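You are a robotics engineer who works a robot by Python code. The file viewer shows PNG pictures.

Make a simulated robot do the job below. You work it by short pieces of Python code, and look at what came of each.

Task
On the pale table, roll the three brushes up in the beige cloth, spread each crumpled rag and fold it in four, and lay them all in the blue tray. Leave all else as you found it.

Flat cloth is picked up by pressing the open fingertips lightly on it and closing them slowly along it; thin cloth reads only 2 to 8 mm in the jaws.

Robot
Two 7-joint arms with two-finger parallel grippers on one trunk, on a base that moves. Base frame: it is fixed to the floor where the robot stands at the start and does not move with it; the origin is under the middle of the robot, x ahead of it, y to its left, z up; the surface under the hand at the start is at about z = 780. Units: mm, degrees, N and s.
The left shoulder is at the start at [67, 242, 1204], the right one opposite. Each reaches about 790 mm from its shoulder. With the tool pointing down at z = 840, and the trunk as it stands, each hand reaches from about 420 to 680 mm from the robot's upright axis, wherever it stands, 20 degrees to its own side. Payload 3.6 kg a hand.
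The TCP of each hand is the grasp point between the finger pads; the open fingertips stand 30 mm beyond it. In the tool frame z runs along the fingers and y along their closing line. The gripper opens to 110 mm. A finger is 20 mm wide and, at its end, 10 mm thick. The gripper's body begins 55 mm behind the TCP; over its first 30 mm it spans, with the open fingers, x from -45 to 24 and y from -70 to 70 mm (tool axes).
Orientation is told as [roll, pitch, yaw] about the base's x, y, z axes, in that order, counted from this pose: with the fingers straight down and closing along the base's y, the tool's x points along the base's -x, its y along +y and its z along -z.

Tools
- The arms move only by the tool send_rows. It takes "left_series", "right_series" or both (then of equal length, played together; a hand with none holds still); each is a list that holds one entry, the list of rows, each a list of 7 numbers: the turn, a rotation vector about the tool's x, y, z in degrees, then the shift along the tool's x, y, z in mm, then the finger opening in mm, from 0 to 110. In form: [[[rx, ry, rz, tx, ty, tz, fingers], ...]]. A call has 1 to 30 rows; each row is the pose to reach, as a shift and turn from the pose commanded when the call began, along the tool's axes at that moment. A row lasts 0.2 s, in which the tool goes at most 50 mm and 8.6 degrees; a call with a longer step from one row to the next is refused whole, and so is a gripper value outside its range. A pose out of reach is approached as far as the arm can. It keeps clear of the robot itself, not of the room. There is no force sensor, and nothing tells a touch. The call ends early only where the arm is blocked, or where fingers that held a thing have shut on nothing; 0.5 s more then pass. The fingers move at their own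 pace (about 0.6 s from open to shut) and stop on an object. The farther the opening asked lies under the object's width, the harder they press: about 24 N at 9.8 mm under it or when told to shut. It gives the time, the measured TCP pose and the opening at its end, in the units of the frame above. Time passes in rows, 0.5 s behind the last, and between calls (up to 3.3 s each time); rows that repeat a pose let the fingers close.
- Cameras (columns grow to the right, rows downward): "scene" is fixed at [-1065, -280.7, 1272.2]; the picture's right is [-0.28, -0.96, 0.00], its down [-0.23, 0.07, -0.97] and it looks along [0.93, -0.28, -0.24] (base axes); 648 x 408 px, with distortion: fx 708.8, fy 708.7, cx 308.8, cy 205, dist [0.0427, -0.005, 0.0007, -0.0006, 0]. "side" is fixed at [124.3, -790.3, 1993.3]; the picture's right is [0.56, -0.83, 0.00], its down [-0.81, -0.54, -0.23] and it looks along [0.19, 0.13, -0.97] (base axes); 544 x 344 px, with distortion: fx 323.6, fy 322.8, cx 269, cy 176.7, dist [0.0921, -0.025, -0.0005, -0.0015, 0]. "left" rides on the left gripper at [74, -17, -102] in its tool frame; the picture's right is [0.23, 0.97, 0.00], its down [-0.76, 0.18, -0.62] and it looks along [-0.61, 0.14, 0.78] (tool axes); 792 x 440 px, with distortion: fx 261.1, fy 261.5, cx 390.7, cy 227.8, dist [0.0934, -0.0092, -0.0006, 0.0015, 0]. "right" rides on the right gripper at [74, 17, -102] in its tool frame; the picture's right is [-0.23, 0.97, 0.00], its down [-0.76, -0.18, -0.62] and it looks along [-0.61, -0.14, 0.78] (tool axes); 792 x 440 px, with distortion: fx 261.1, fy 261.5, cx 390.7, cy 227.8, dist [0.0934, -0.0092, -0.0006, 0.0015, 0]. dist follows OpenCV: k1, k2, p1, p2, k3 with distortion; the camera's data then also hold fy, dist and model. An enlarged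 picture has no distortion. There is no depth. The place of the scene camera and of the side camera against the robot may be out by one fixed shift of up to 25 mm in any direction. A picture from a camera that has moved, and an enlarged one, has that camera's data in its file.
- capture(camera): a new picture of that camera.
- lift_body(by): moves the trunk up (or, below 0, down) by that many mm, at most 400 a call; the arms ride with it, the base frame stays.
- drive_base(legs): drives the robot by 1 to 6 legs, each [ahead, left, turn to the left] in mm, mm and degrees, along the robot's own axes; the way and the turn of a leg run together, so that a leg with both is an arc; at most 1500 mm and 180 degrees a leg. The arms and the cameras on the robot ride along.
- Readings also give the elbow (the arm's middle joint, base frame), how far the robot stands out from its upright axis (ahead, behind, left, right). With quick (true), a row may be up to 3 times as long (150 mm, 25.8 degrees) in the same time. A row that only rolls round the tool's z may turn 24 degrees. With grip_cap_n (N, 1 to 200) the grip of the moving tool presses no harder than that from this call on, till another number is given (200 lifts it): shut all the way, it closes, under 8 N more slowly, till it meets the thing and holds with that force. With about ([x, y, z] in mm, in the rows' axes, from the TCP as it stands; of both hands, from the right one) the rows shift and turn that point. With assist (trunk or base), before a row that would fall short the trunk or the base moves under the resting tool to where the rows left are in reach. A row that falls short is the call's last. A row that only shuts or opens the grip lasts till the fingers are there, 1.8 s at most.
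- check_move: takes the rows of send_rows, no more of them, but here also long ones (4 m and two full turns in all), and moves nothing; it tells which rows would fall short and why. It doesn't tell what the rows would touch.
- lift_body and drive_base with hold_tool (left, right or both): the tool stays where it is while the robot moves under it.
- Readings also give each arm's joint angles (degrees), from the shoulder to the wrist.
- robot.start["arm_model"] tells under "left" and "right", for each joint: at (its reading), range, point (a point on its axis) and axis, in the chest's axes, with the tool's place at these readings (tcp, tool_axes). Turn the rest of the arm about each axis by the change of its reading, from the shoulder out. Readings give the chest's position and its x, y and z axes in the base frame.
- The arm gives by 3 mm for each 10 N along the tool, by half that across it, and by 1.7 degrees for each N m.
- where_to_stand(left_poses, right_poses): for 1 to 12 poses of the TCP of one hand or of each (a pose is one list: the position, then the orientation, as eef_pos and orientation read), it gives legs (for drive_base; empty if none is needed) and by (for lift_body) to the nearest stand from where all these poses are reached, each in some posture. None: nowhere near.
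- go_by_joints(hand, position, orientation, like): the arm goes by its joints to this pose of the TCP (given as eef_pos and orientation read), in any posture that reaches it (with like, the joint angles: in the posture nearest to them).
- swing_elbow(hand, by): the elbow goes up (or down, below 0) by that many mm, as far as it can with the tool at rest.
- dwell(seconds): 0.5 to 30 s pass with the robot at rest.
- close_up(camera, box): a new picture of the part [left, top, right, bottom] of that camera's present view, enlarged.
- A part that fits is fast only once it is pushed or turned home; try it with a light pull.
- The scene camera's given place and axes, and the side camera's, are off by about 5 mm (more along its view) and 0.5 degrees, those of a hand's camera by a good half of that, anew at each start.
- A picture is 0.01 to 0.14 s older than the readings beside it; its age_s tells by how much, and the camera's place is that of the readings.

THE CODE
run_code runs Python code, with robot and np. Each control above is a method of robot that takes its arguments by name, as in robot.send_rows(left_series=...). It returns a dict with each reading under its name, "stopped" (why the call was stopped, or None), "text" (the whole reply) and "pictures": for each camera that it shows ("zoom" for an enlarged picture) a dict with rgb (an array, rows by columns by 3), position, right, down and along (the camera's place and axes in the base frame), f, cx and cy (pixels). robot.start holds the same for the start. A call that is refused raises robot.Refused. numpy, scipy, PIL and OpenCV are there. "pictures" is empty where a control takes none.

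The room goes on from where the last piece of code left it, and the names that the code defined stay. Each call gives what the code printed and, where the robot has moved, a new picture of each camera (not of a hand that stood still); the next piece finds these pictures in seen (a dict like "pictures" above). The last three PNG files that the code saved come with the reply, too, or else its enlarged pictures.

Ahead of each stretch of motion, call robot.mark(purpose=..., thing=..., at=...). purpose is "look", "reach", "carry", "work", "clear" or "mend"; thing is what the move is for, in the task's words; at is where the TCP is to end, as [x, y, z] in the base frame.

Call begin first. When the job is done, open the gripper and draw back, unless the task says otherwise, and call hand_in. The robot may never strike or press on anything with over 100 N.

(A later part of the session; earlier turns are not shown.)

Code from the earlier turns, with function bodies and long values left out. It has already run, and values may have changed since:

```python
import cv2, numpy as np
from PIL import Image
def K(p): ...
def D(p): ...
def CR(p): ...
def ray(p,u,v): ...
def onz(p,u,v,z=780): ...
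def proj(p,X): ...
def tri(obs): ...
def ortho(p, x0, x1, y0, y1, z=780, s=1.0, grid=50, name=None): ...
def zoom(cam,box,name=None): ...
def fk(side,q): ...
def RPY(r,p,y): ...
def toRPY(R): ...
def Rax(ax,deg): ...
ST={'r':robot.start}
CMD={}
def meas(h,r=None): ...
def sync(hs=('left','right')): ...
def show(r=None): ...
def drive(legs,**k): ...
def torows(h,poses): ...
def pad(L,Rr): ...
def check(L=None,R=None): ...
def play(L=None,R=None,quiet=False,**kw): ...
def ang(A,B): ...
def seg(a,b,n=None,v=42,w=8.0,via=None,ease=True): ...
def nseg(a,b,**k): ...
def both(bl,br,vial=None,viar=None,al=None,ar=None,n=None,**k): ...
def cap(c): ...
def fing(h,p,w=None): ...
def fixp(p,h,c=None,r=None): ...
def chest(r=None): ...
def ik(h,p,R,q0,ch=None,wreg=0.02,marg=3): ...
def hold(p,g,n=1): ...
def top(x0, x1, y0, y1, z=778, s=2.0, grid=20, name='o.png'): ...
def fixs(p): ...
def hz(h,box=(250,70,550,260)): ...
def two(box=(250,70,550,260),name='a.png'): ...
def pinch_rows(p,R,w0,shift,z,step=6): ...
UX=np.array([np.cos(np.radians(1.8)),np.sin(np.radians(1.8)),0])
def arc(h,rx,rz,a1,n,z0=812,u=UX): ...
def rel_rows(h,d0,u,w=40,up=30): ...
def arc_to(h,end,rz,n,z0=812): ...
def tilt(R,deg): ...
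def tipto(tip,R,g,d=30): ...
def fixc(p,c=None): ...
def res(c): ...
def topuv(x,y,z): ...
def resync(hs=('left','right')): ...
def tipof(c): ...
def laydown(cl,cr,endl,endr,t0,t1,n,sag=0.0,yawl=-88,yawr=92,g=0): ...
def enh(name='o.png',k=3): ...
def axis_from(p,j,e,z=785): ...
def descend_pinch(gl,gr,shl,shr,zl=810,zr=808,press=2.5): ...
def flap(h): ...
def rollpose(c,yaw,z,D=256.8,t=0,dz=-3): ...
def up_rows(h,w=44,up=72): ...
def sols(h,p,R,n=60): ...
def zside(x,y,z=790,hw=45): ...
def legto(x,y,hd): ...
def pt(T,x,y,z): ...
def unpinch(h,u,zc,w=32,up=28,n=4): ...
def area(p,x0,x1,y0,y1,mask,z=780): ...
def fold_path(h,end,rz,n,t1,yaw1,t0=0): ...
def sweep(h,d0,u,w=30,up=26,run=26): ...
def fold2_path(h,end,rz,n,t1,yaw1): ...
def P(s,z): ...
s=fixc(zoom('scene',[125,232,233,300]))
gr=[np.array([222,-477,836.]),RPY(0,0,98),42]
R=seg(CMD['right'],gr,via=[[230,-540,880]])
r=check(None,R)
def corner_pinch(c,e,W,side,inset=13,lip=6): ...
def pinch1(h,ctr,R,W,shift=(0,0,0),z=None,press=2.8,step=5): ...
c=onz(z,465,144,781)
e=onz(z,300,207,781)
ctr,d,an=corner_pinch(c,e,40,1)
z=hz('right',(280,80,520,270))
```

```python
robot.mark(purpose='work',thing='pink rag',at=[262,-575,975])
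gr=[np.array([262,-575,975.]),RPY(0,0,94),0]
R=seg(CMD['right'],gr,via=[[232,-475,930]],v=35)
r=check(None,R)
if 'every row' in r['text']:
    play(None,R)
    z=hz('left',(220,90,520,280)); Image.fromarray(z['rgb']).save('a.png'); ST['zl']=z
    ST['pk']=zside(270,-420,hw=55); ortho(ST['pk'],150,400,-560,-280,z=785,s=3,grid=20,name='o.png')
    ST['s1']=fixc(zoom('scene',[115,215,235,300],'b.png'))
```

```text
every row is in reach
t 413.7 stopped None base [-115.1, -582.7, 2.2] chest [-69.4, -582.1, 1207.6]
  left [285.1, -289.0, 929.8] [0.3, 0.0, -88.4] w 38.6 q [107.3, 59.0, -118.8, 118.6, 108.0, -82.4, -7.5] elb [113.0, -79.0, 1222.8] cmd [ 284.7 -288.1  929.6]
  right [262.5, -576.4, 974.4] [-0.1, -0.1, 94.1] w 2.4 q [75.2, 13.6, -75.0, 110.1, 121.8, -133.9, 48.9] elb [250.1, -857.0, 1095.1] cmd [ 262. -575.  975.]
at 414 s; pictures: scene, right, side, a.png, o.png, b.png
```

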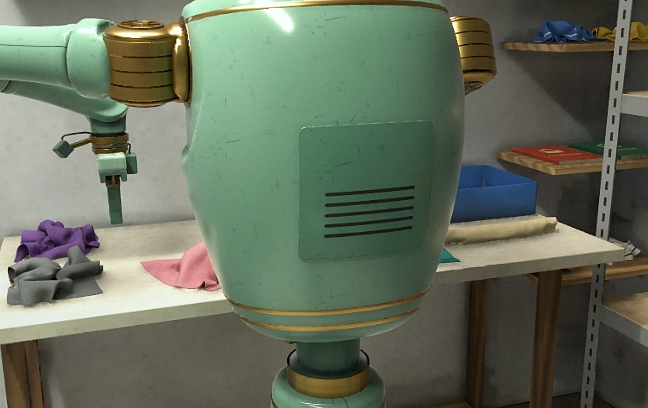

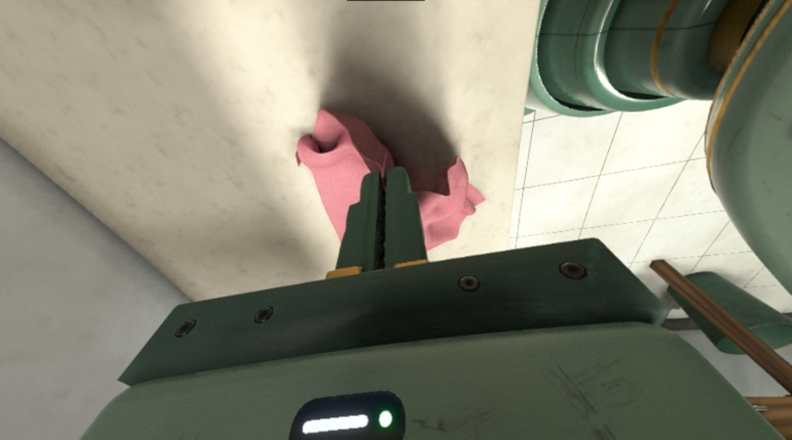

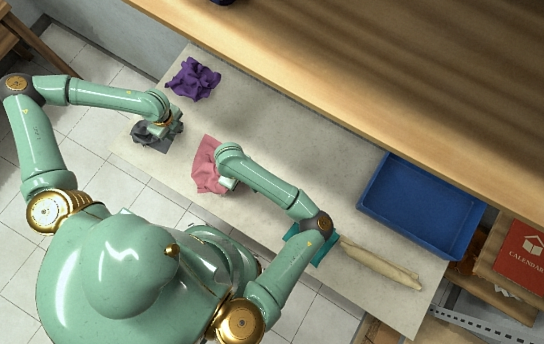

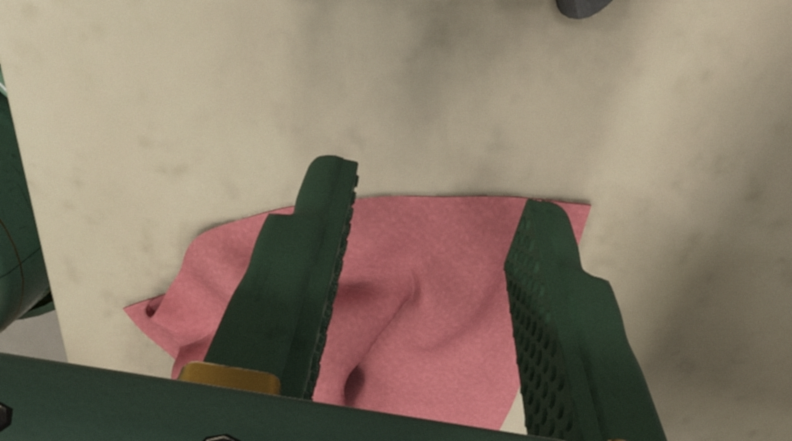

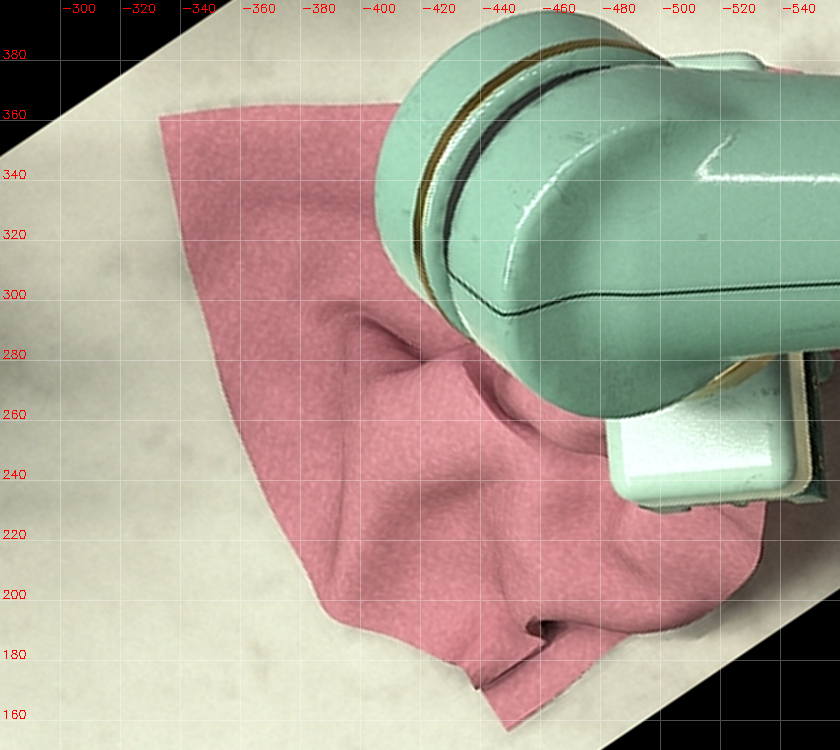

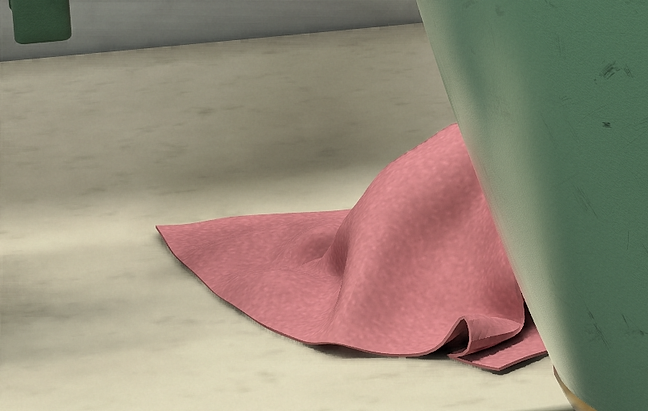

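```python
robot.mark(purpose='work',thing='pink rag',at=[400,-650,965])
gr=[np.array([400,-650,965.]),RPY(0,0,90),0]; gl=[np.array([245,-420,890.]),RPY(0,0,-100),40]
L,R=both(gl,gr,v=35)
r=check(L,R)
if 'every row' in r['text']:
    play(L,R)
    z=hz('left',(220,70,560,290)); Image.fromarray(z['rgb']).save('a.png'); ST['zl']=z
    ST['pk']=zside(290,-500,hw=55); ortho(ST['pk'],150,420,-640,-360,z=785,s=3,grid=20,name='o.png')
```

```text
every row is in reach
t 416.2 stopped None base [-115.1, -582.7, 2.2] chest [-69.7, -581.9, 1208.6]
  left [245.4, -420.8, 890.3] [0.0, -0.2, -99.8] w 38.6 q [98.9, 37.4, -117.7, 122.7, 98.3, -79.0, 8.3] elb [197.0, -161.1, 1200.0] cmd [ 245. -420.  890.]
  right [399.7, -651.1, 964.4] [-0.2, 0.2, 90.1] w 2.4 q [70.9, 17.6, -61.0, 87.2, 113.8, -136.7, 22.4] elb [240.9, -882.0, 1082.9] cmd [ 400. -650.  965.]
at 416 s; pictures: scene, right, left, side, a.png, o.png
```

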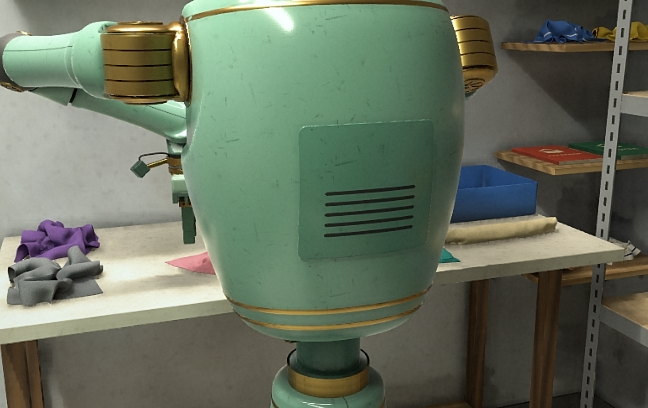

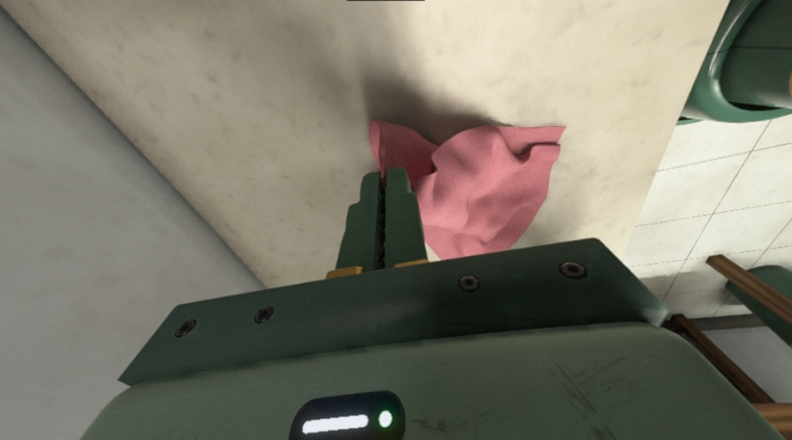

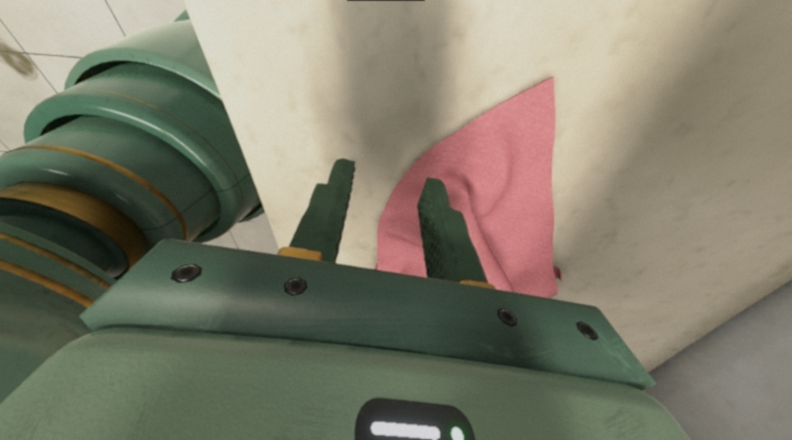

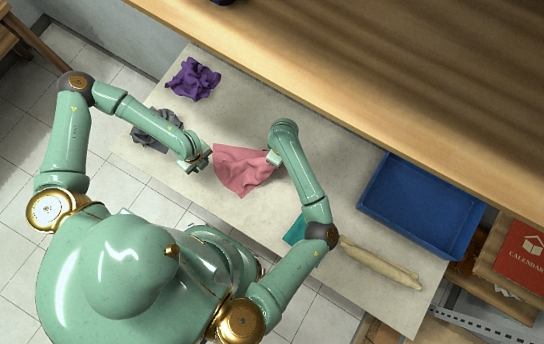

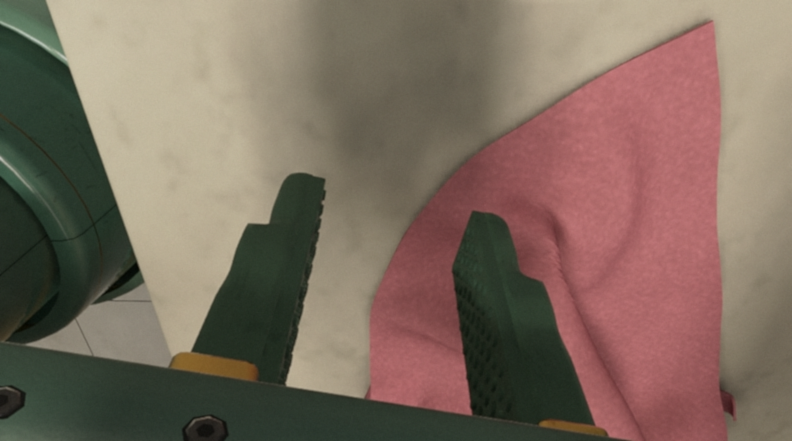

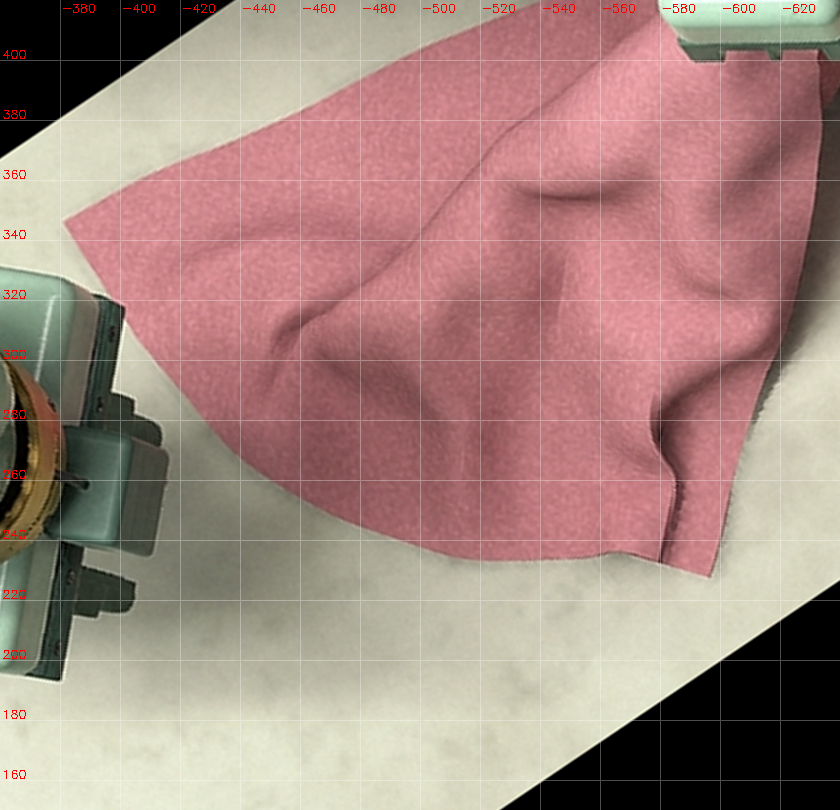

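```python
robot.mark(purpose='reach',thing='pink rag',at=[254,-594,834])
gl=[np.array([254,-592,836.]),RPY(0,0,-103),38]
L=seg(CMD['left'],gl,via=[[240,-560,870]])
r=check(L,None)
if 'every row' in r['text']:
    play(L,None)
    z=hz('left',(280,80,520,270)); Image.fromarray(z['rgb']).save('a.png'); ST['zl']=z
```

```text
every row is in reach
t 417.9 stopped None base [-115.1, -582.7, 2.2] chest [-69.8, -582.0, 1208.6]
  left [253.9, -592.9, 836.1] [-0.2, 0.0, -102.8] w 38.6 q [88.6, 4.6, -114.3, 97.0, 99.8, -78.9, 14.2] elb [247.0, -330.1, 1146.0] cmd [ 254. -592.  836.]
  right [399.6, -650.9, 964.6] [-0.2, 0.2, 90.2] w 2.4 q [70.9, 17.6, -61.0, 87.2, 113.9, -136.7, 22.4] elb [240.9, -882.0, 1082.9] cmd [ 400. -650.  965.]
at 418 s; pictures: scene, left, side, a.png
```

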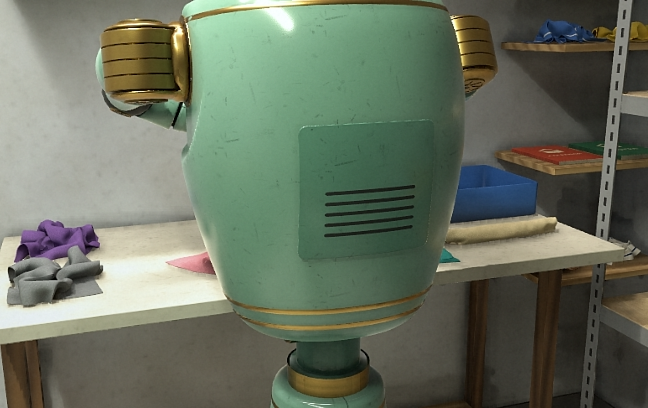

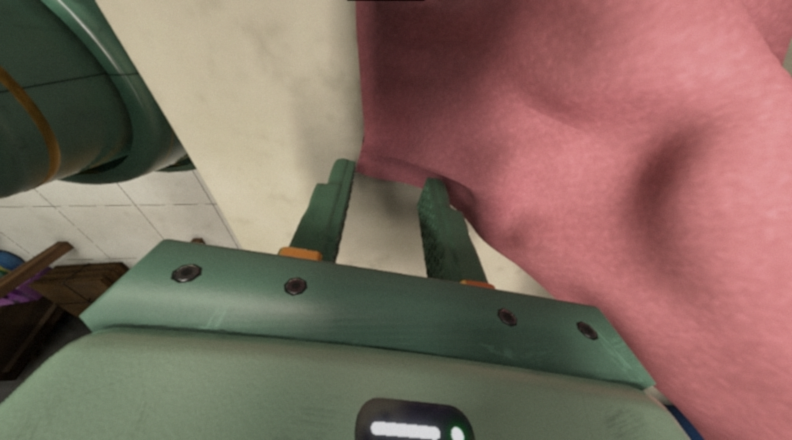

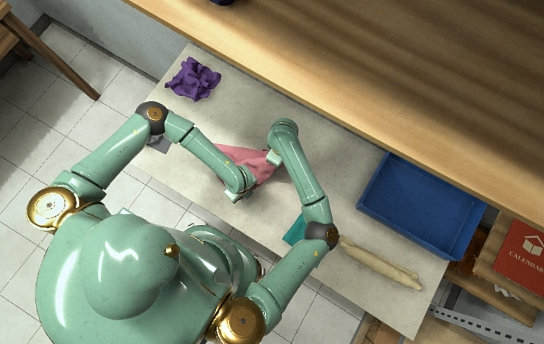

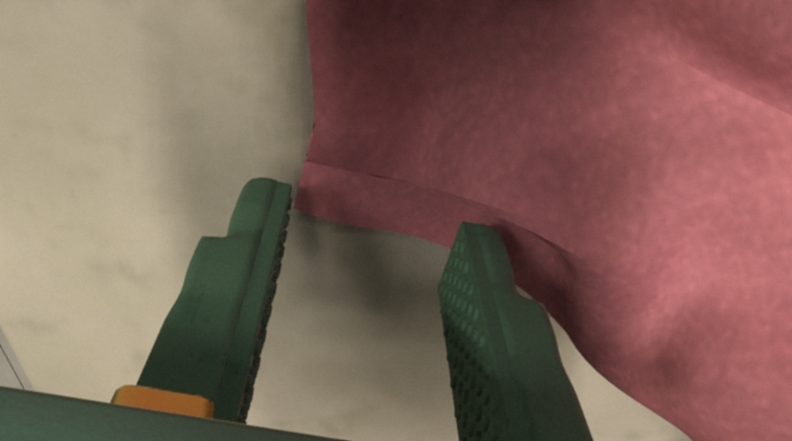

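```python
z=ST['zl']; c=onz(z,296,208,783); e=onz(z,445,247,783); print(c,e,onz(z,305,160,790),onz(z,460,197,790))
ctr,d,an=corner_pinch(c,e,38,1,inset=6); print(ctr,an)
robot.mark(purpose='reach',thing='pink rag',at=[float(ctr[0]),float(ctr[1]),812])
pinch1('left',ctr,RPY(0,0,-90+an),38,shift=d*8)
z=hz('left',(280,80,520,270)); Image.fromarray(z['rgb']).save('a.png'); ST['zl']=z
```

```text
[ 234.98066278 -595.12641081  783.        ] [ 276.08658582 -606.84824234  783.        ] [ 239.07904865 -578.79268883  790.        ] [ 277.87035805 -588.29074881  790.        ]
[ 260.66764645 -596.21216861  783.        ] -15.916115968370383
left touch 813.5 cmd 810
t 421.4 stopped None base [-115.1, -582.7, 2.2] chest [-70.3, -582.1, 1208.7]
  left [267.7, -599.3, 813.9] [-0.3, 0.3, -106.1] w 6.5 q [85.1, 2.6, -114.2, 90.1, 98.8, -78.2, 6.7] elb [244.0, -340.1, 1127.8] cmd [ 268.4 -598.4  810.7]
  right [399.2, -650.8, 964.6] [-0.2, 0.2, 90.2] w 2.4 q [70.9, 17.6, -61.0, 87.2, 113.8, -136.7, 22.4] elb [240.9, -882.0, 1082.9] cmd [ 400. -650.  965.]
at 422 s; pictures: scene, left, side, a.png
```

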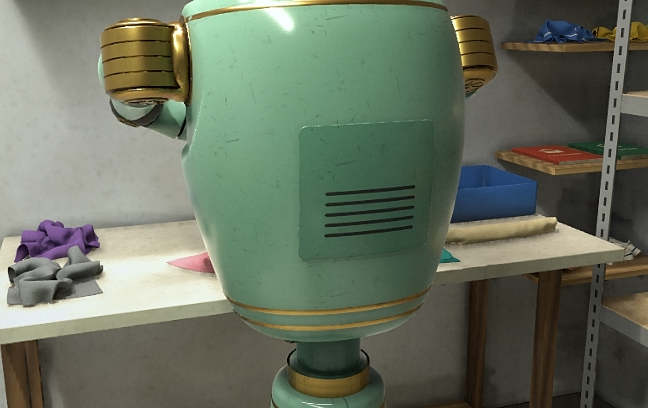

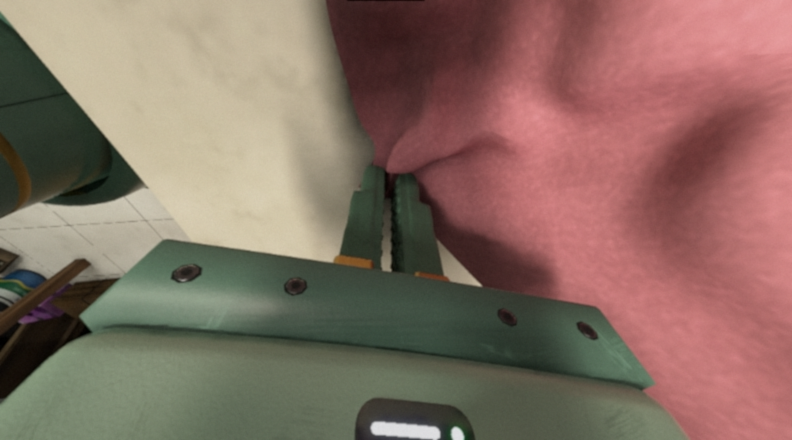

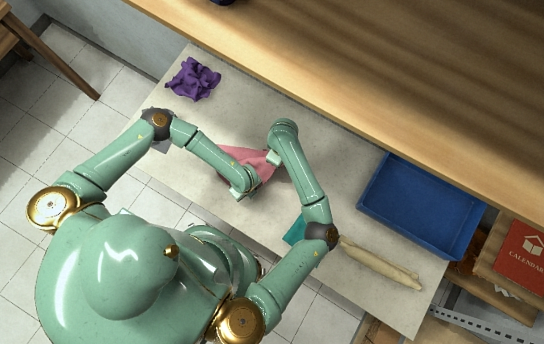

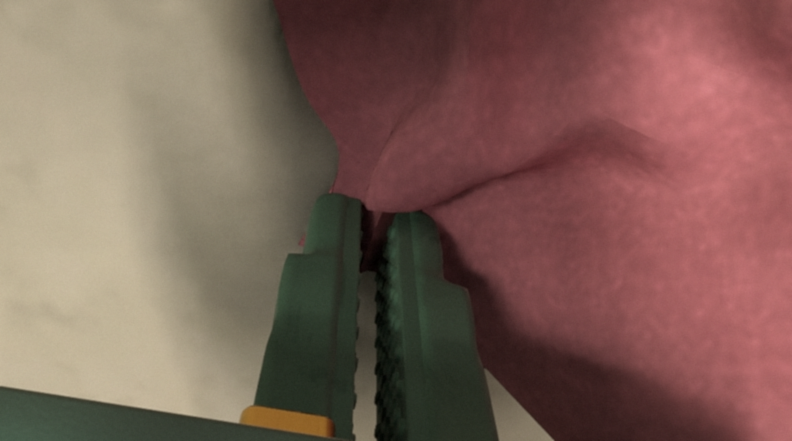

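```python
robot.mark(purpose='work',thing='pink rag',at=[472,-520,1120])
gl=tipto([482,-521,1098],tilt(RPY(0,0,-165),-20),0); gr=tipto([490,-748,1064],tilt(RPY(0,0,92),-20),0)
L,R=both(gl,gr,vial=[[270,-520,960],[380,-500,1100]],viar=[[420,-700,1030]],v=42)
print([round(np.linalg.norm(tipof(a)-tipof(b))) for a,b in zip(L,R)])
r=check(L,R)
if 'every row' in r['text'] and max(np.linalg.norm(tipof(a)-tipof(b)) for a,b in zip(L,R))<238:
    play(L,R)
    a,b=two((200,0,600,280))
    top(300,600,-830,-430,z=1060,s=2,grid=50)
```

```text
[206, 203, 202, 204, 208, 213, 218, 224, 228, 230, 230]
every row is in reach
t 424.2 stopped None base [-115.1, -582.7, 2.2] chest [-69.9, -582.2, 1208.6]
  left [471.2, -521.5, 1127.0] [4.7, 19.6, -164.1] w 2.7 q [110.6, 12.8, -91.4, 75.5, 116.4, -103.1, -71.9] elb [241.0, -287.8, 1277.0] cmd [ 471.7 -521.3 1126.2]
  right [480.2, -750.0, 1092.4] [-20.0, 0.3, 91.9] w 2.4 q [77.4, 26.5, -46.6, 90.0, 106.0, -139.6, 7.1] elb [241.0, -931.9, 1125.9] cmd [ 479.7 -748.3 1092.2]
at 425 s; pictures: scene, right, left, side, a.png, o.png
```

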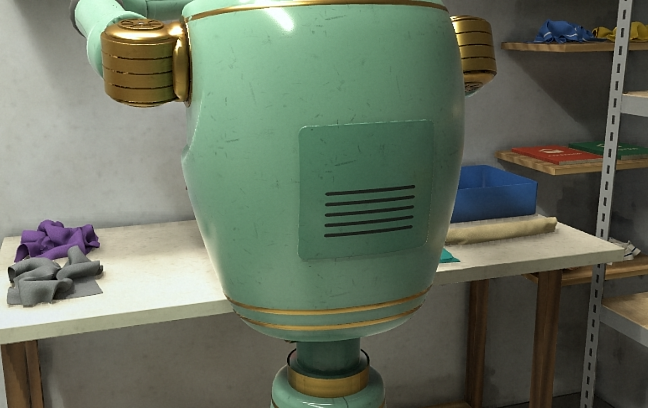

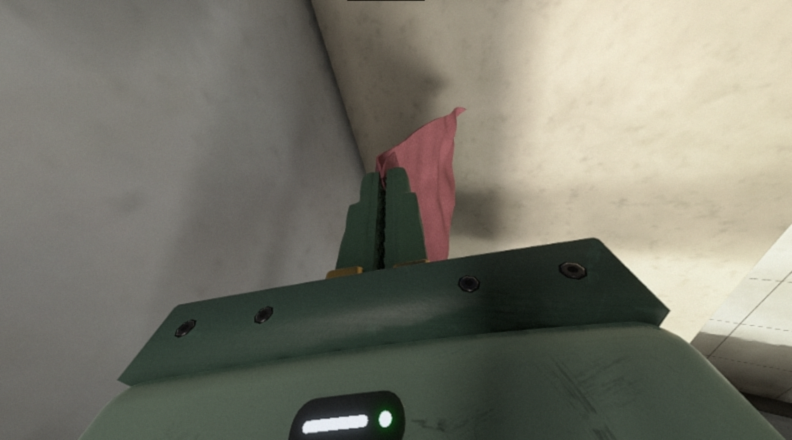

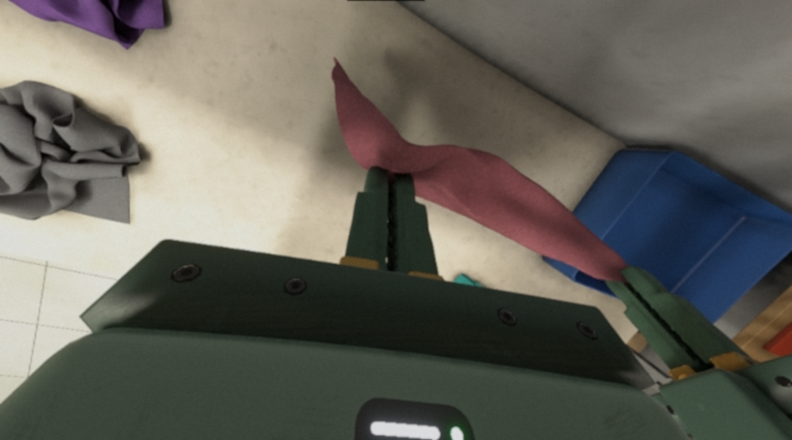

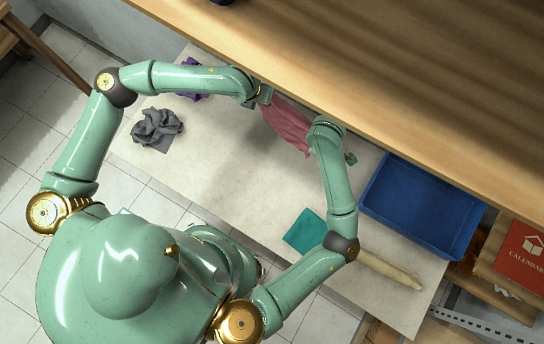

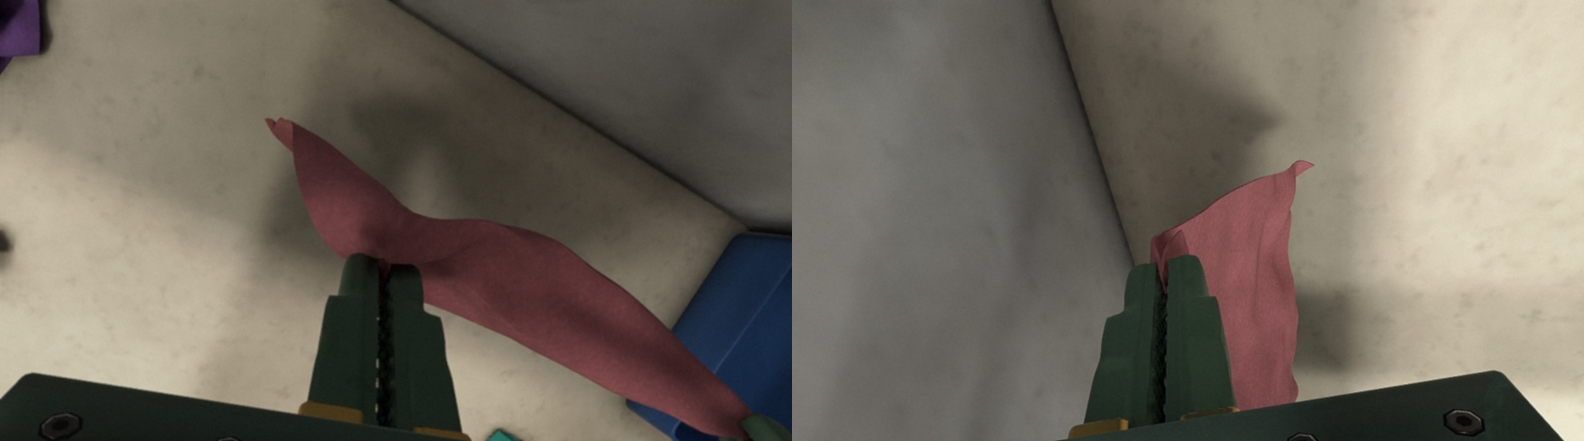

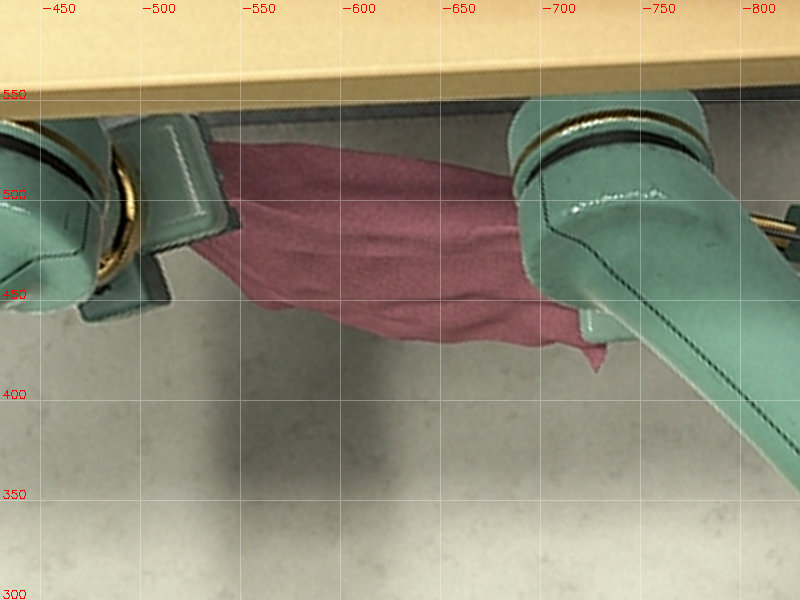

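```python
a,b=ST['zl'],ST['zr']; T=ST['top']
print(tri([(b,1313-792,165),pt(T,414,-729,1060)]))
print(tri([(a,266,120),pt(T,447,-560,1060)]), tri([(a,266,120),pt(T,478,-525,1060)]))
for z in(800,820,840): print(onz(a,266,120,z).round(0),onz(b,1313-792,165,z).round(0))
```

```text
(array([ 468.63000657, -720.00166356,  872.91790089]), [5.8, 5.8])
(array([ 557.3331489 , -444.49104936,  717.06490713]), [30.5, 30.5]) (array([ 539.56052533, -455.72776275,  881.11448861]), [18.7, 18.7])
[ 538. -428.  800.] [ 472. -701.  800.]
[ 537. -430.  820.] [ 470. -707.  820.]
[ 535. -433.  840.] [ 468. -713.  840.]
at 425 s; pictures: none, as the robot has not moved
```

```python
robot.mark(purpose='work',thing='pink rag',at=[200,-526,818])
ml=tipto([492,-524,1048],tilt(RPY(0,0,-165),-24),0); mr=tipto([503,-753,1046],tilt(RPY(0,0,92),-24),0)
La,Ra=both(ml,mr,n=3)
Lb,Rb=laydown(ml,mr,[200,-526,789],[210,-755,787],-24,0,13,sag=0.0,yawl=-165)
r=check(La+Lb,Ra+Rb)
if 'every row' in r['text']:
    play(La+Lb,Ra+Rb)
    a,b=two((200,40,600,280))
    top(130,540,-830,-430,z=780,s=2,grid=50)
```

```text
every row is in reach
t 429.3 stopped None base [-115.0, -582.7, 2.2] chest [-69.8, -582.2, 1208.5]
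  left [199.5, -526.3, 819.6] [-0.2, 0.2, -164.9] w 2.7 q [80.9, 18.2, -112.7, 114.4, 88.2, -86.6, -38.3] elb [226.0, -257.1, 1108.9] cmd [ 200. -526.  819.]
  right [209.7, -756.1, 817.0] [0.1, -0.1, 91.9] w 2.7 q [30.0, 42.6, -55.8, 125.6, 85.0, -122.3, 16.7] elb [76.0, -1012.0, 985.0] cmd [ 210. -755.  817.]
at 429 s; pictures: scene, right, left, side, a.png, o.png
```

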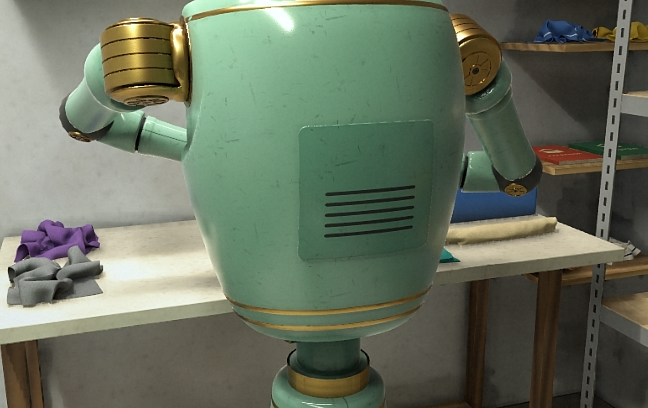

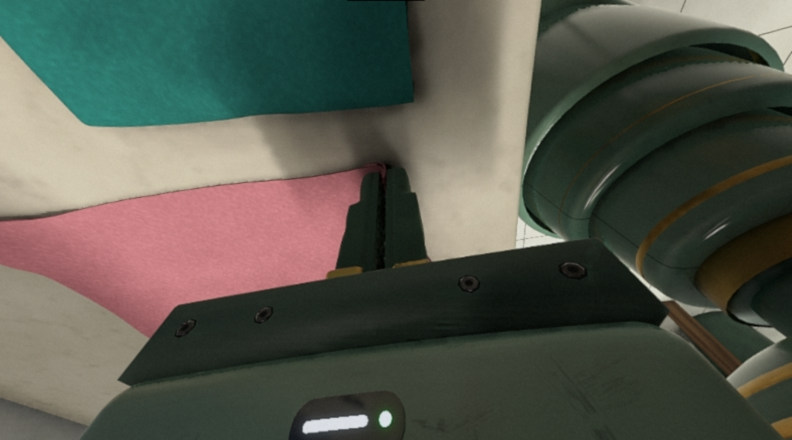

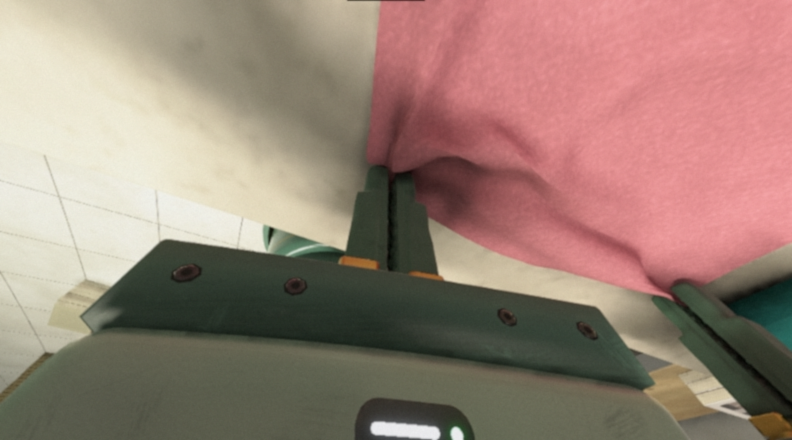

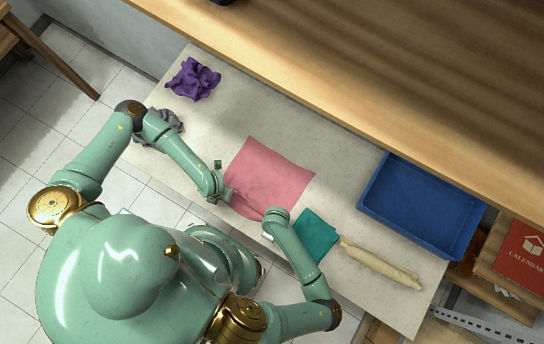

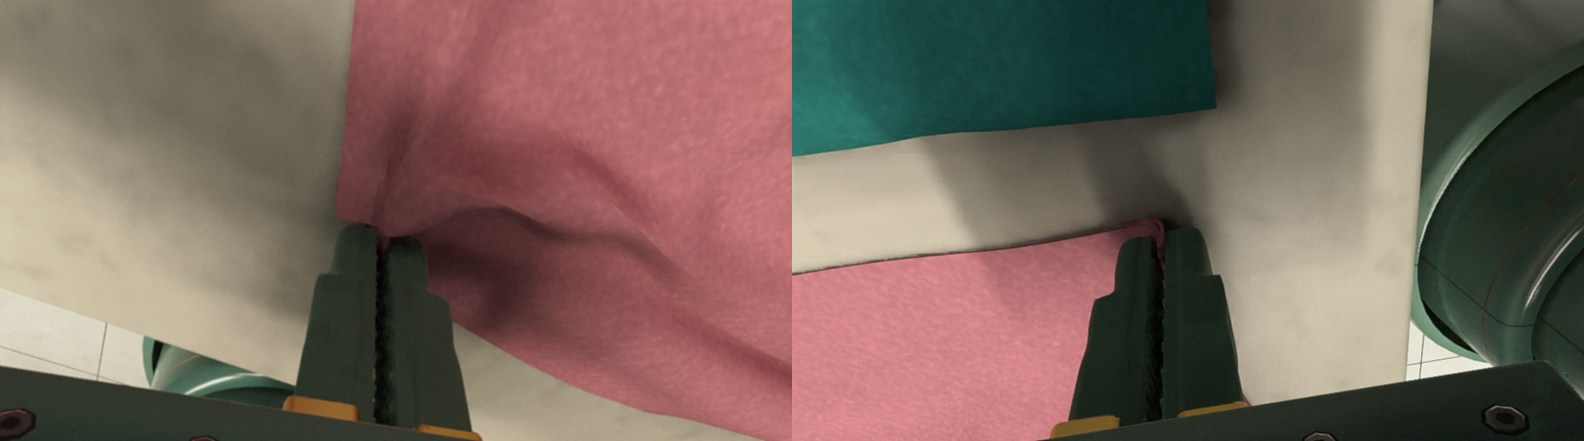

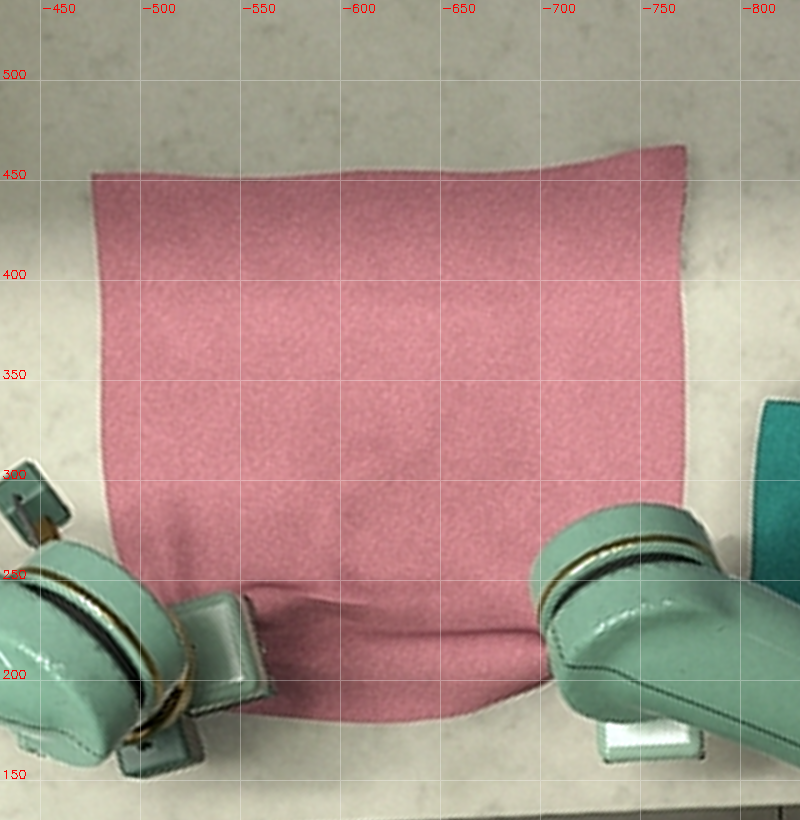

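```python
robot.mark(purpose='clear',thing='pink rag',at=[190,-506,845])
La=unpinch('left',[-0.45,0.95,0],813.5,w=42,n=5); Ra=unpinch('right',-UX,811.5,w=40,n=5)
play(La,Ra,quiet=True)
robot.mark(purpose='reach',thing='pink rag',at=[430,-494,836])
gl=[np.array([430,-494,838.]),RPY(0,0,-90),42]; gr=[np.array([437,-756,835.]),RPY(0,0,92),42]
Lb,Rb=both(gl,gr,vial=[[300,-500,880]],viar=[[310,-756,880]],w=10)
r=check(Lb,Rb)
Lb,Rb=both(gl,gr,vial=[[300,-500,880]],viar=[[310,-756,880]])
play(Lb,Rb)
a,b=two((280,90,520,270))
top(130,540,-830,-430,z=780,s=2,grid=50)
```

```text
every row is in reach
t 434.2 stopped None base [-115.1, -582.7, 2.2] chest [-69.7, -582.1, 1208.0]
  left [429.5, -493.9, 837.6] [0.1, 0.0, -89.8] w 41.9 q [84.5, 10.7, -103.8, 63.0, 109.3, -82.8, -13.6] elb [241.1, -298.0, 1129.0] cmd [ 430. -494.  838.]
  right [436.8, -756.8, 834.7] [0.1, 0.0, 92.0] w 40.5 q [53.2, 21.4, -46.5, 73.9, 85.0, -119.3, -15.9] elb [189.9, -908.0, 1011.8] cmd [ 437. -756.  835.]
at 434 s; pictures: scene, right, left, side, a.png, o.png
```

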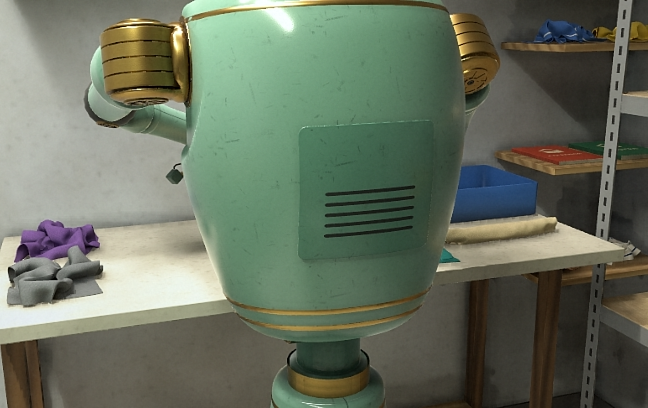

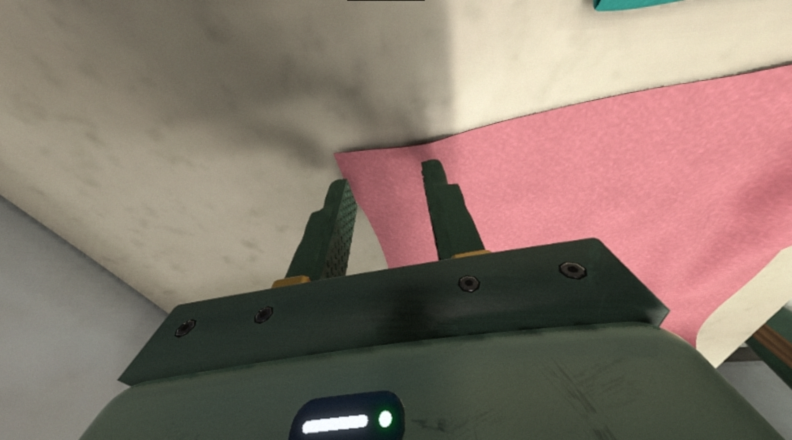

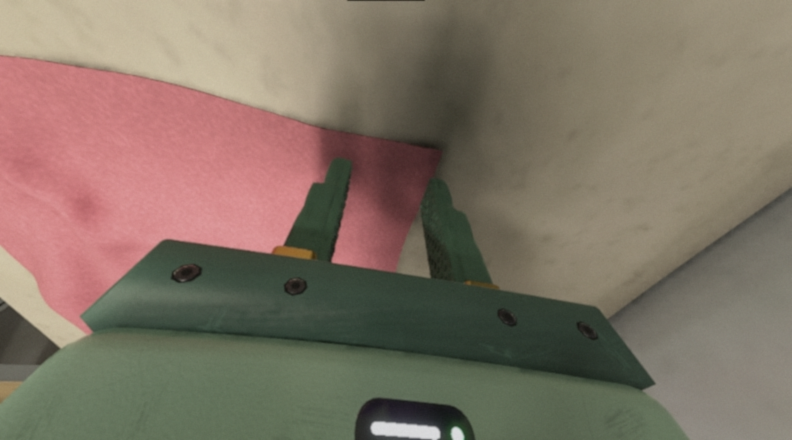

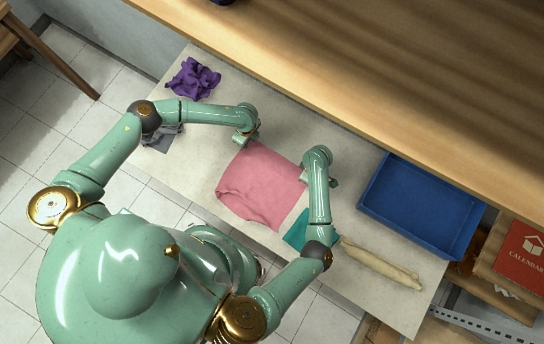

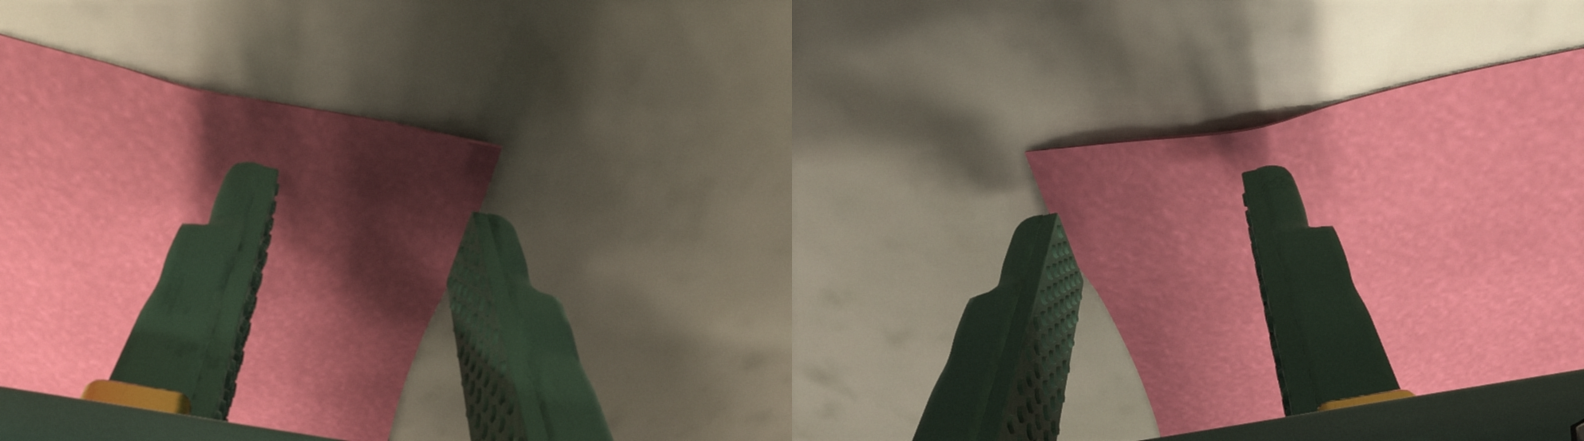

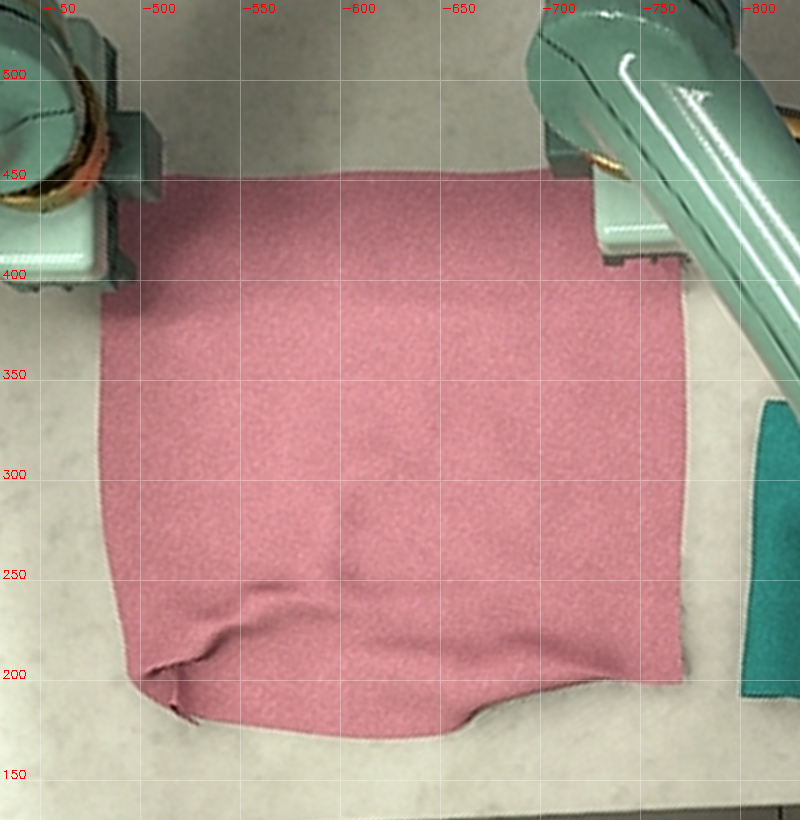

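```python
a,b=ST['zl'],ST['zr']
cl=onz(a,501,147,780); el=onz(a,300,105,780); cr=onz(b,1027-792,153,783); er=onz(b,1250-792,128,783)
print(cl,el,onz(a,470,225,780),cr,er,onz(b,1060-792,225,781))
p=zside(205,-520,hw=40); ortho(p,150,270,-620,-460,z=780,s=5,grid=20,name='o.png')
p=zside(205,-720,hw=40); ortho(p,150,270,-790,-630,z=780,s=5,grid=20,name='b.png')
```

```text
[ 460.83856932 -477.972488    780.        ] [ 410.04067323 -479.20680584  780.        ] [ 460.34194438 -500.77848638  780.        ] [ 466.92901967 -772.35518279  783.        ] [ 412.65917652 -768.12988906  783.        ] [ 465.35336171 -750.67068666  781.        ]
at 434 s; pictures: o.png, b.png
```

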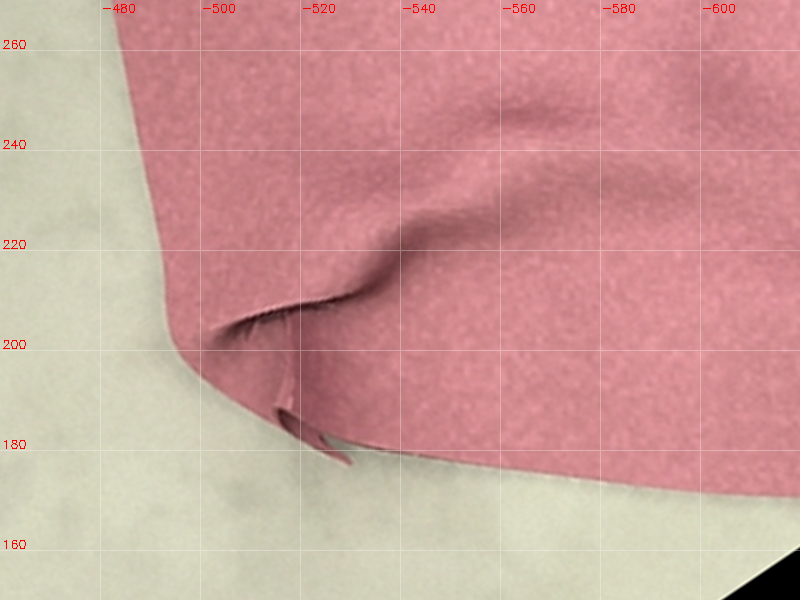

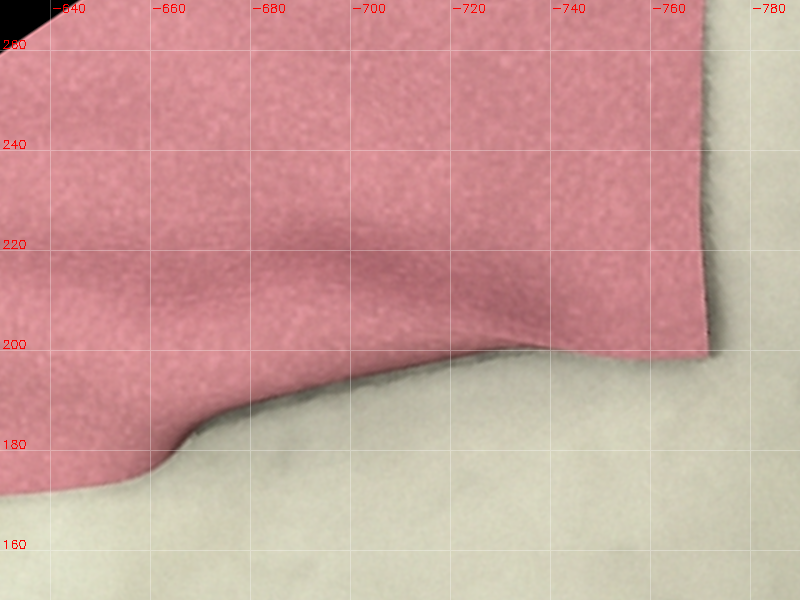

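```python
def pinch2(gl,gr,shl,shr,zl=810,zr=807,press=2.8,step=5):
    S={}
    for h,g,z in(('left',gl,zl),('right',gr,zr)):
        g[0]=np.array([g[0][0],g[0][1],z],float); S[h]=seg(CMD[h],[g[0]+[0,0,9],g[1],g[2]],n=2)+[g,g]
    play(S['left'],S['right'],quiet=True)
    for h,g,sh in(('left',gl,shl),('right',gr,shr)):
        zc=ST['r'][h+'_eef_pos'][2]; ST['zc_'+h]=zc; print(h,'touch',zc)
        S[h]=pinch_rows(g[0],g[1],g[2],sh,zc-press if zc-g[0][2]>0.7 else g[0][2]-3,step=step)
    return play(S['left'],S['right'])
robot.mark(purpose='reach',thing='pink rag',at=[445,-493,811])
pinch2([np.array([433,-493,0.]),RPY(0,0,-90),42],[np.array([438,-755,0.]),RPY(0,0,92),42],[10,0,0],[10,0,0])
if ST['r']['left_grip_width']>1 and ST['r']['right_grip_width']>1:
    robot.mark(purpose='work',thing='pink rag',at=[482,-493,822])
    L,R=both([np.array([482,-493,822.]),CMD['left'][1],0],[np.array([486,-755,819.]),CMD['right'][1],0],vial=[[446,-493,822]],viar=[[451,-755,819]],n=4)
    r=check(L,R)
    if 'every row' in r['text']: play(L,R)
a,b=two((280,90,520,270))
top(130,540,-830,-430,z=780,s=2,grid=50)
```

```text
left touch 814.1
right touch 810.3
t 437.5 stopped None base [-115.1, -582.7, 2.2] chest [-71.1, -582.3, 1207.8]
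  left [442.2, -493.3, 814.3] [0.2, 0.1, -89.9] w 2.4 q [80.9, 7.1, -102.5, 53.4, 107.9, -81.4, -19.6] elb [238.1, -317.7, 1111.1] cmd [ 443.  -493.   811.3]
  right [448.1, -755.3, 810.4] [0.1, 0.0, 92.3] w 5.1 q [53.7, 18.5, -46.8, 65.8, 79.6, -112.7, -23.1] elb [194.0, -893.0, 1011.0] cmd [ 448.  -755.   807.5]
every row is in reach
t 438.8 stopped None base [-115.1, -582.7, 2.2] chest [-69.6, -582.2, 1207.9]
  left [481.8, -493.0, 822.1] [0.1, 0.1, -89.9] w 2.4 q [79.7, -2.5, -98.0, 30.6, 111.1, -84.4, -32.8] elb [235.9, -371.1, 1107.0] cmd [ 482. -493.  822.]
  right [486.7, -755.5, 818.9] [0.1, 0.1, 92.3] w 2.4 q [60.5, 13.2, -46.5, 51.0, 77.0, -108.2, -31.6] elb [219.3, -864.0, 1036.0] cmd [ 486. -755.  819.]
at 439 s; pictures: scene, right, left, side, a.png, o.png
```

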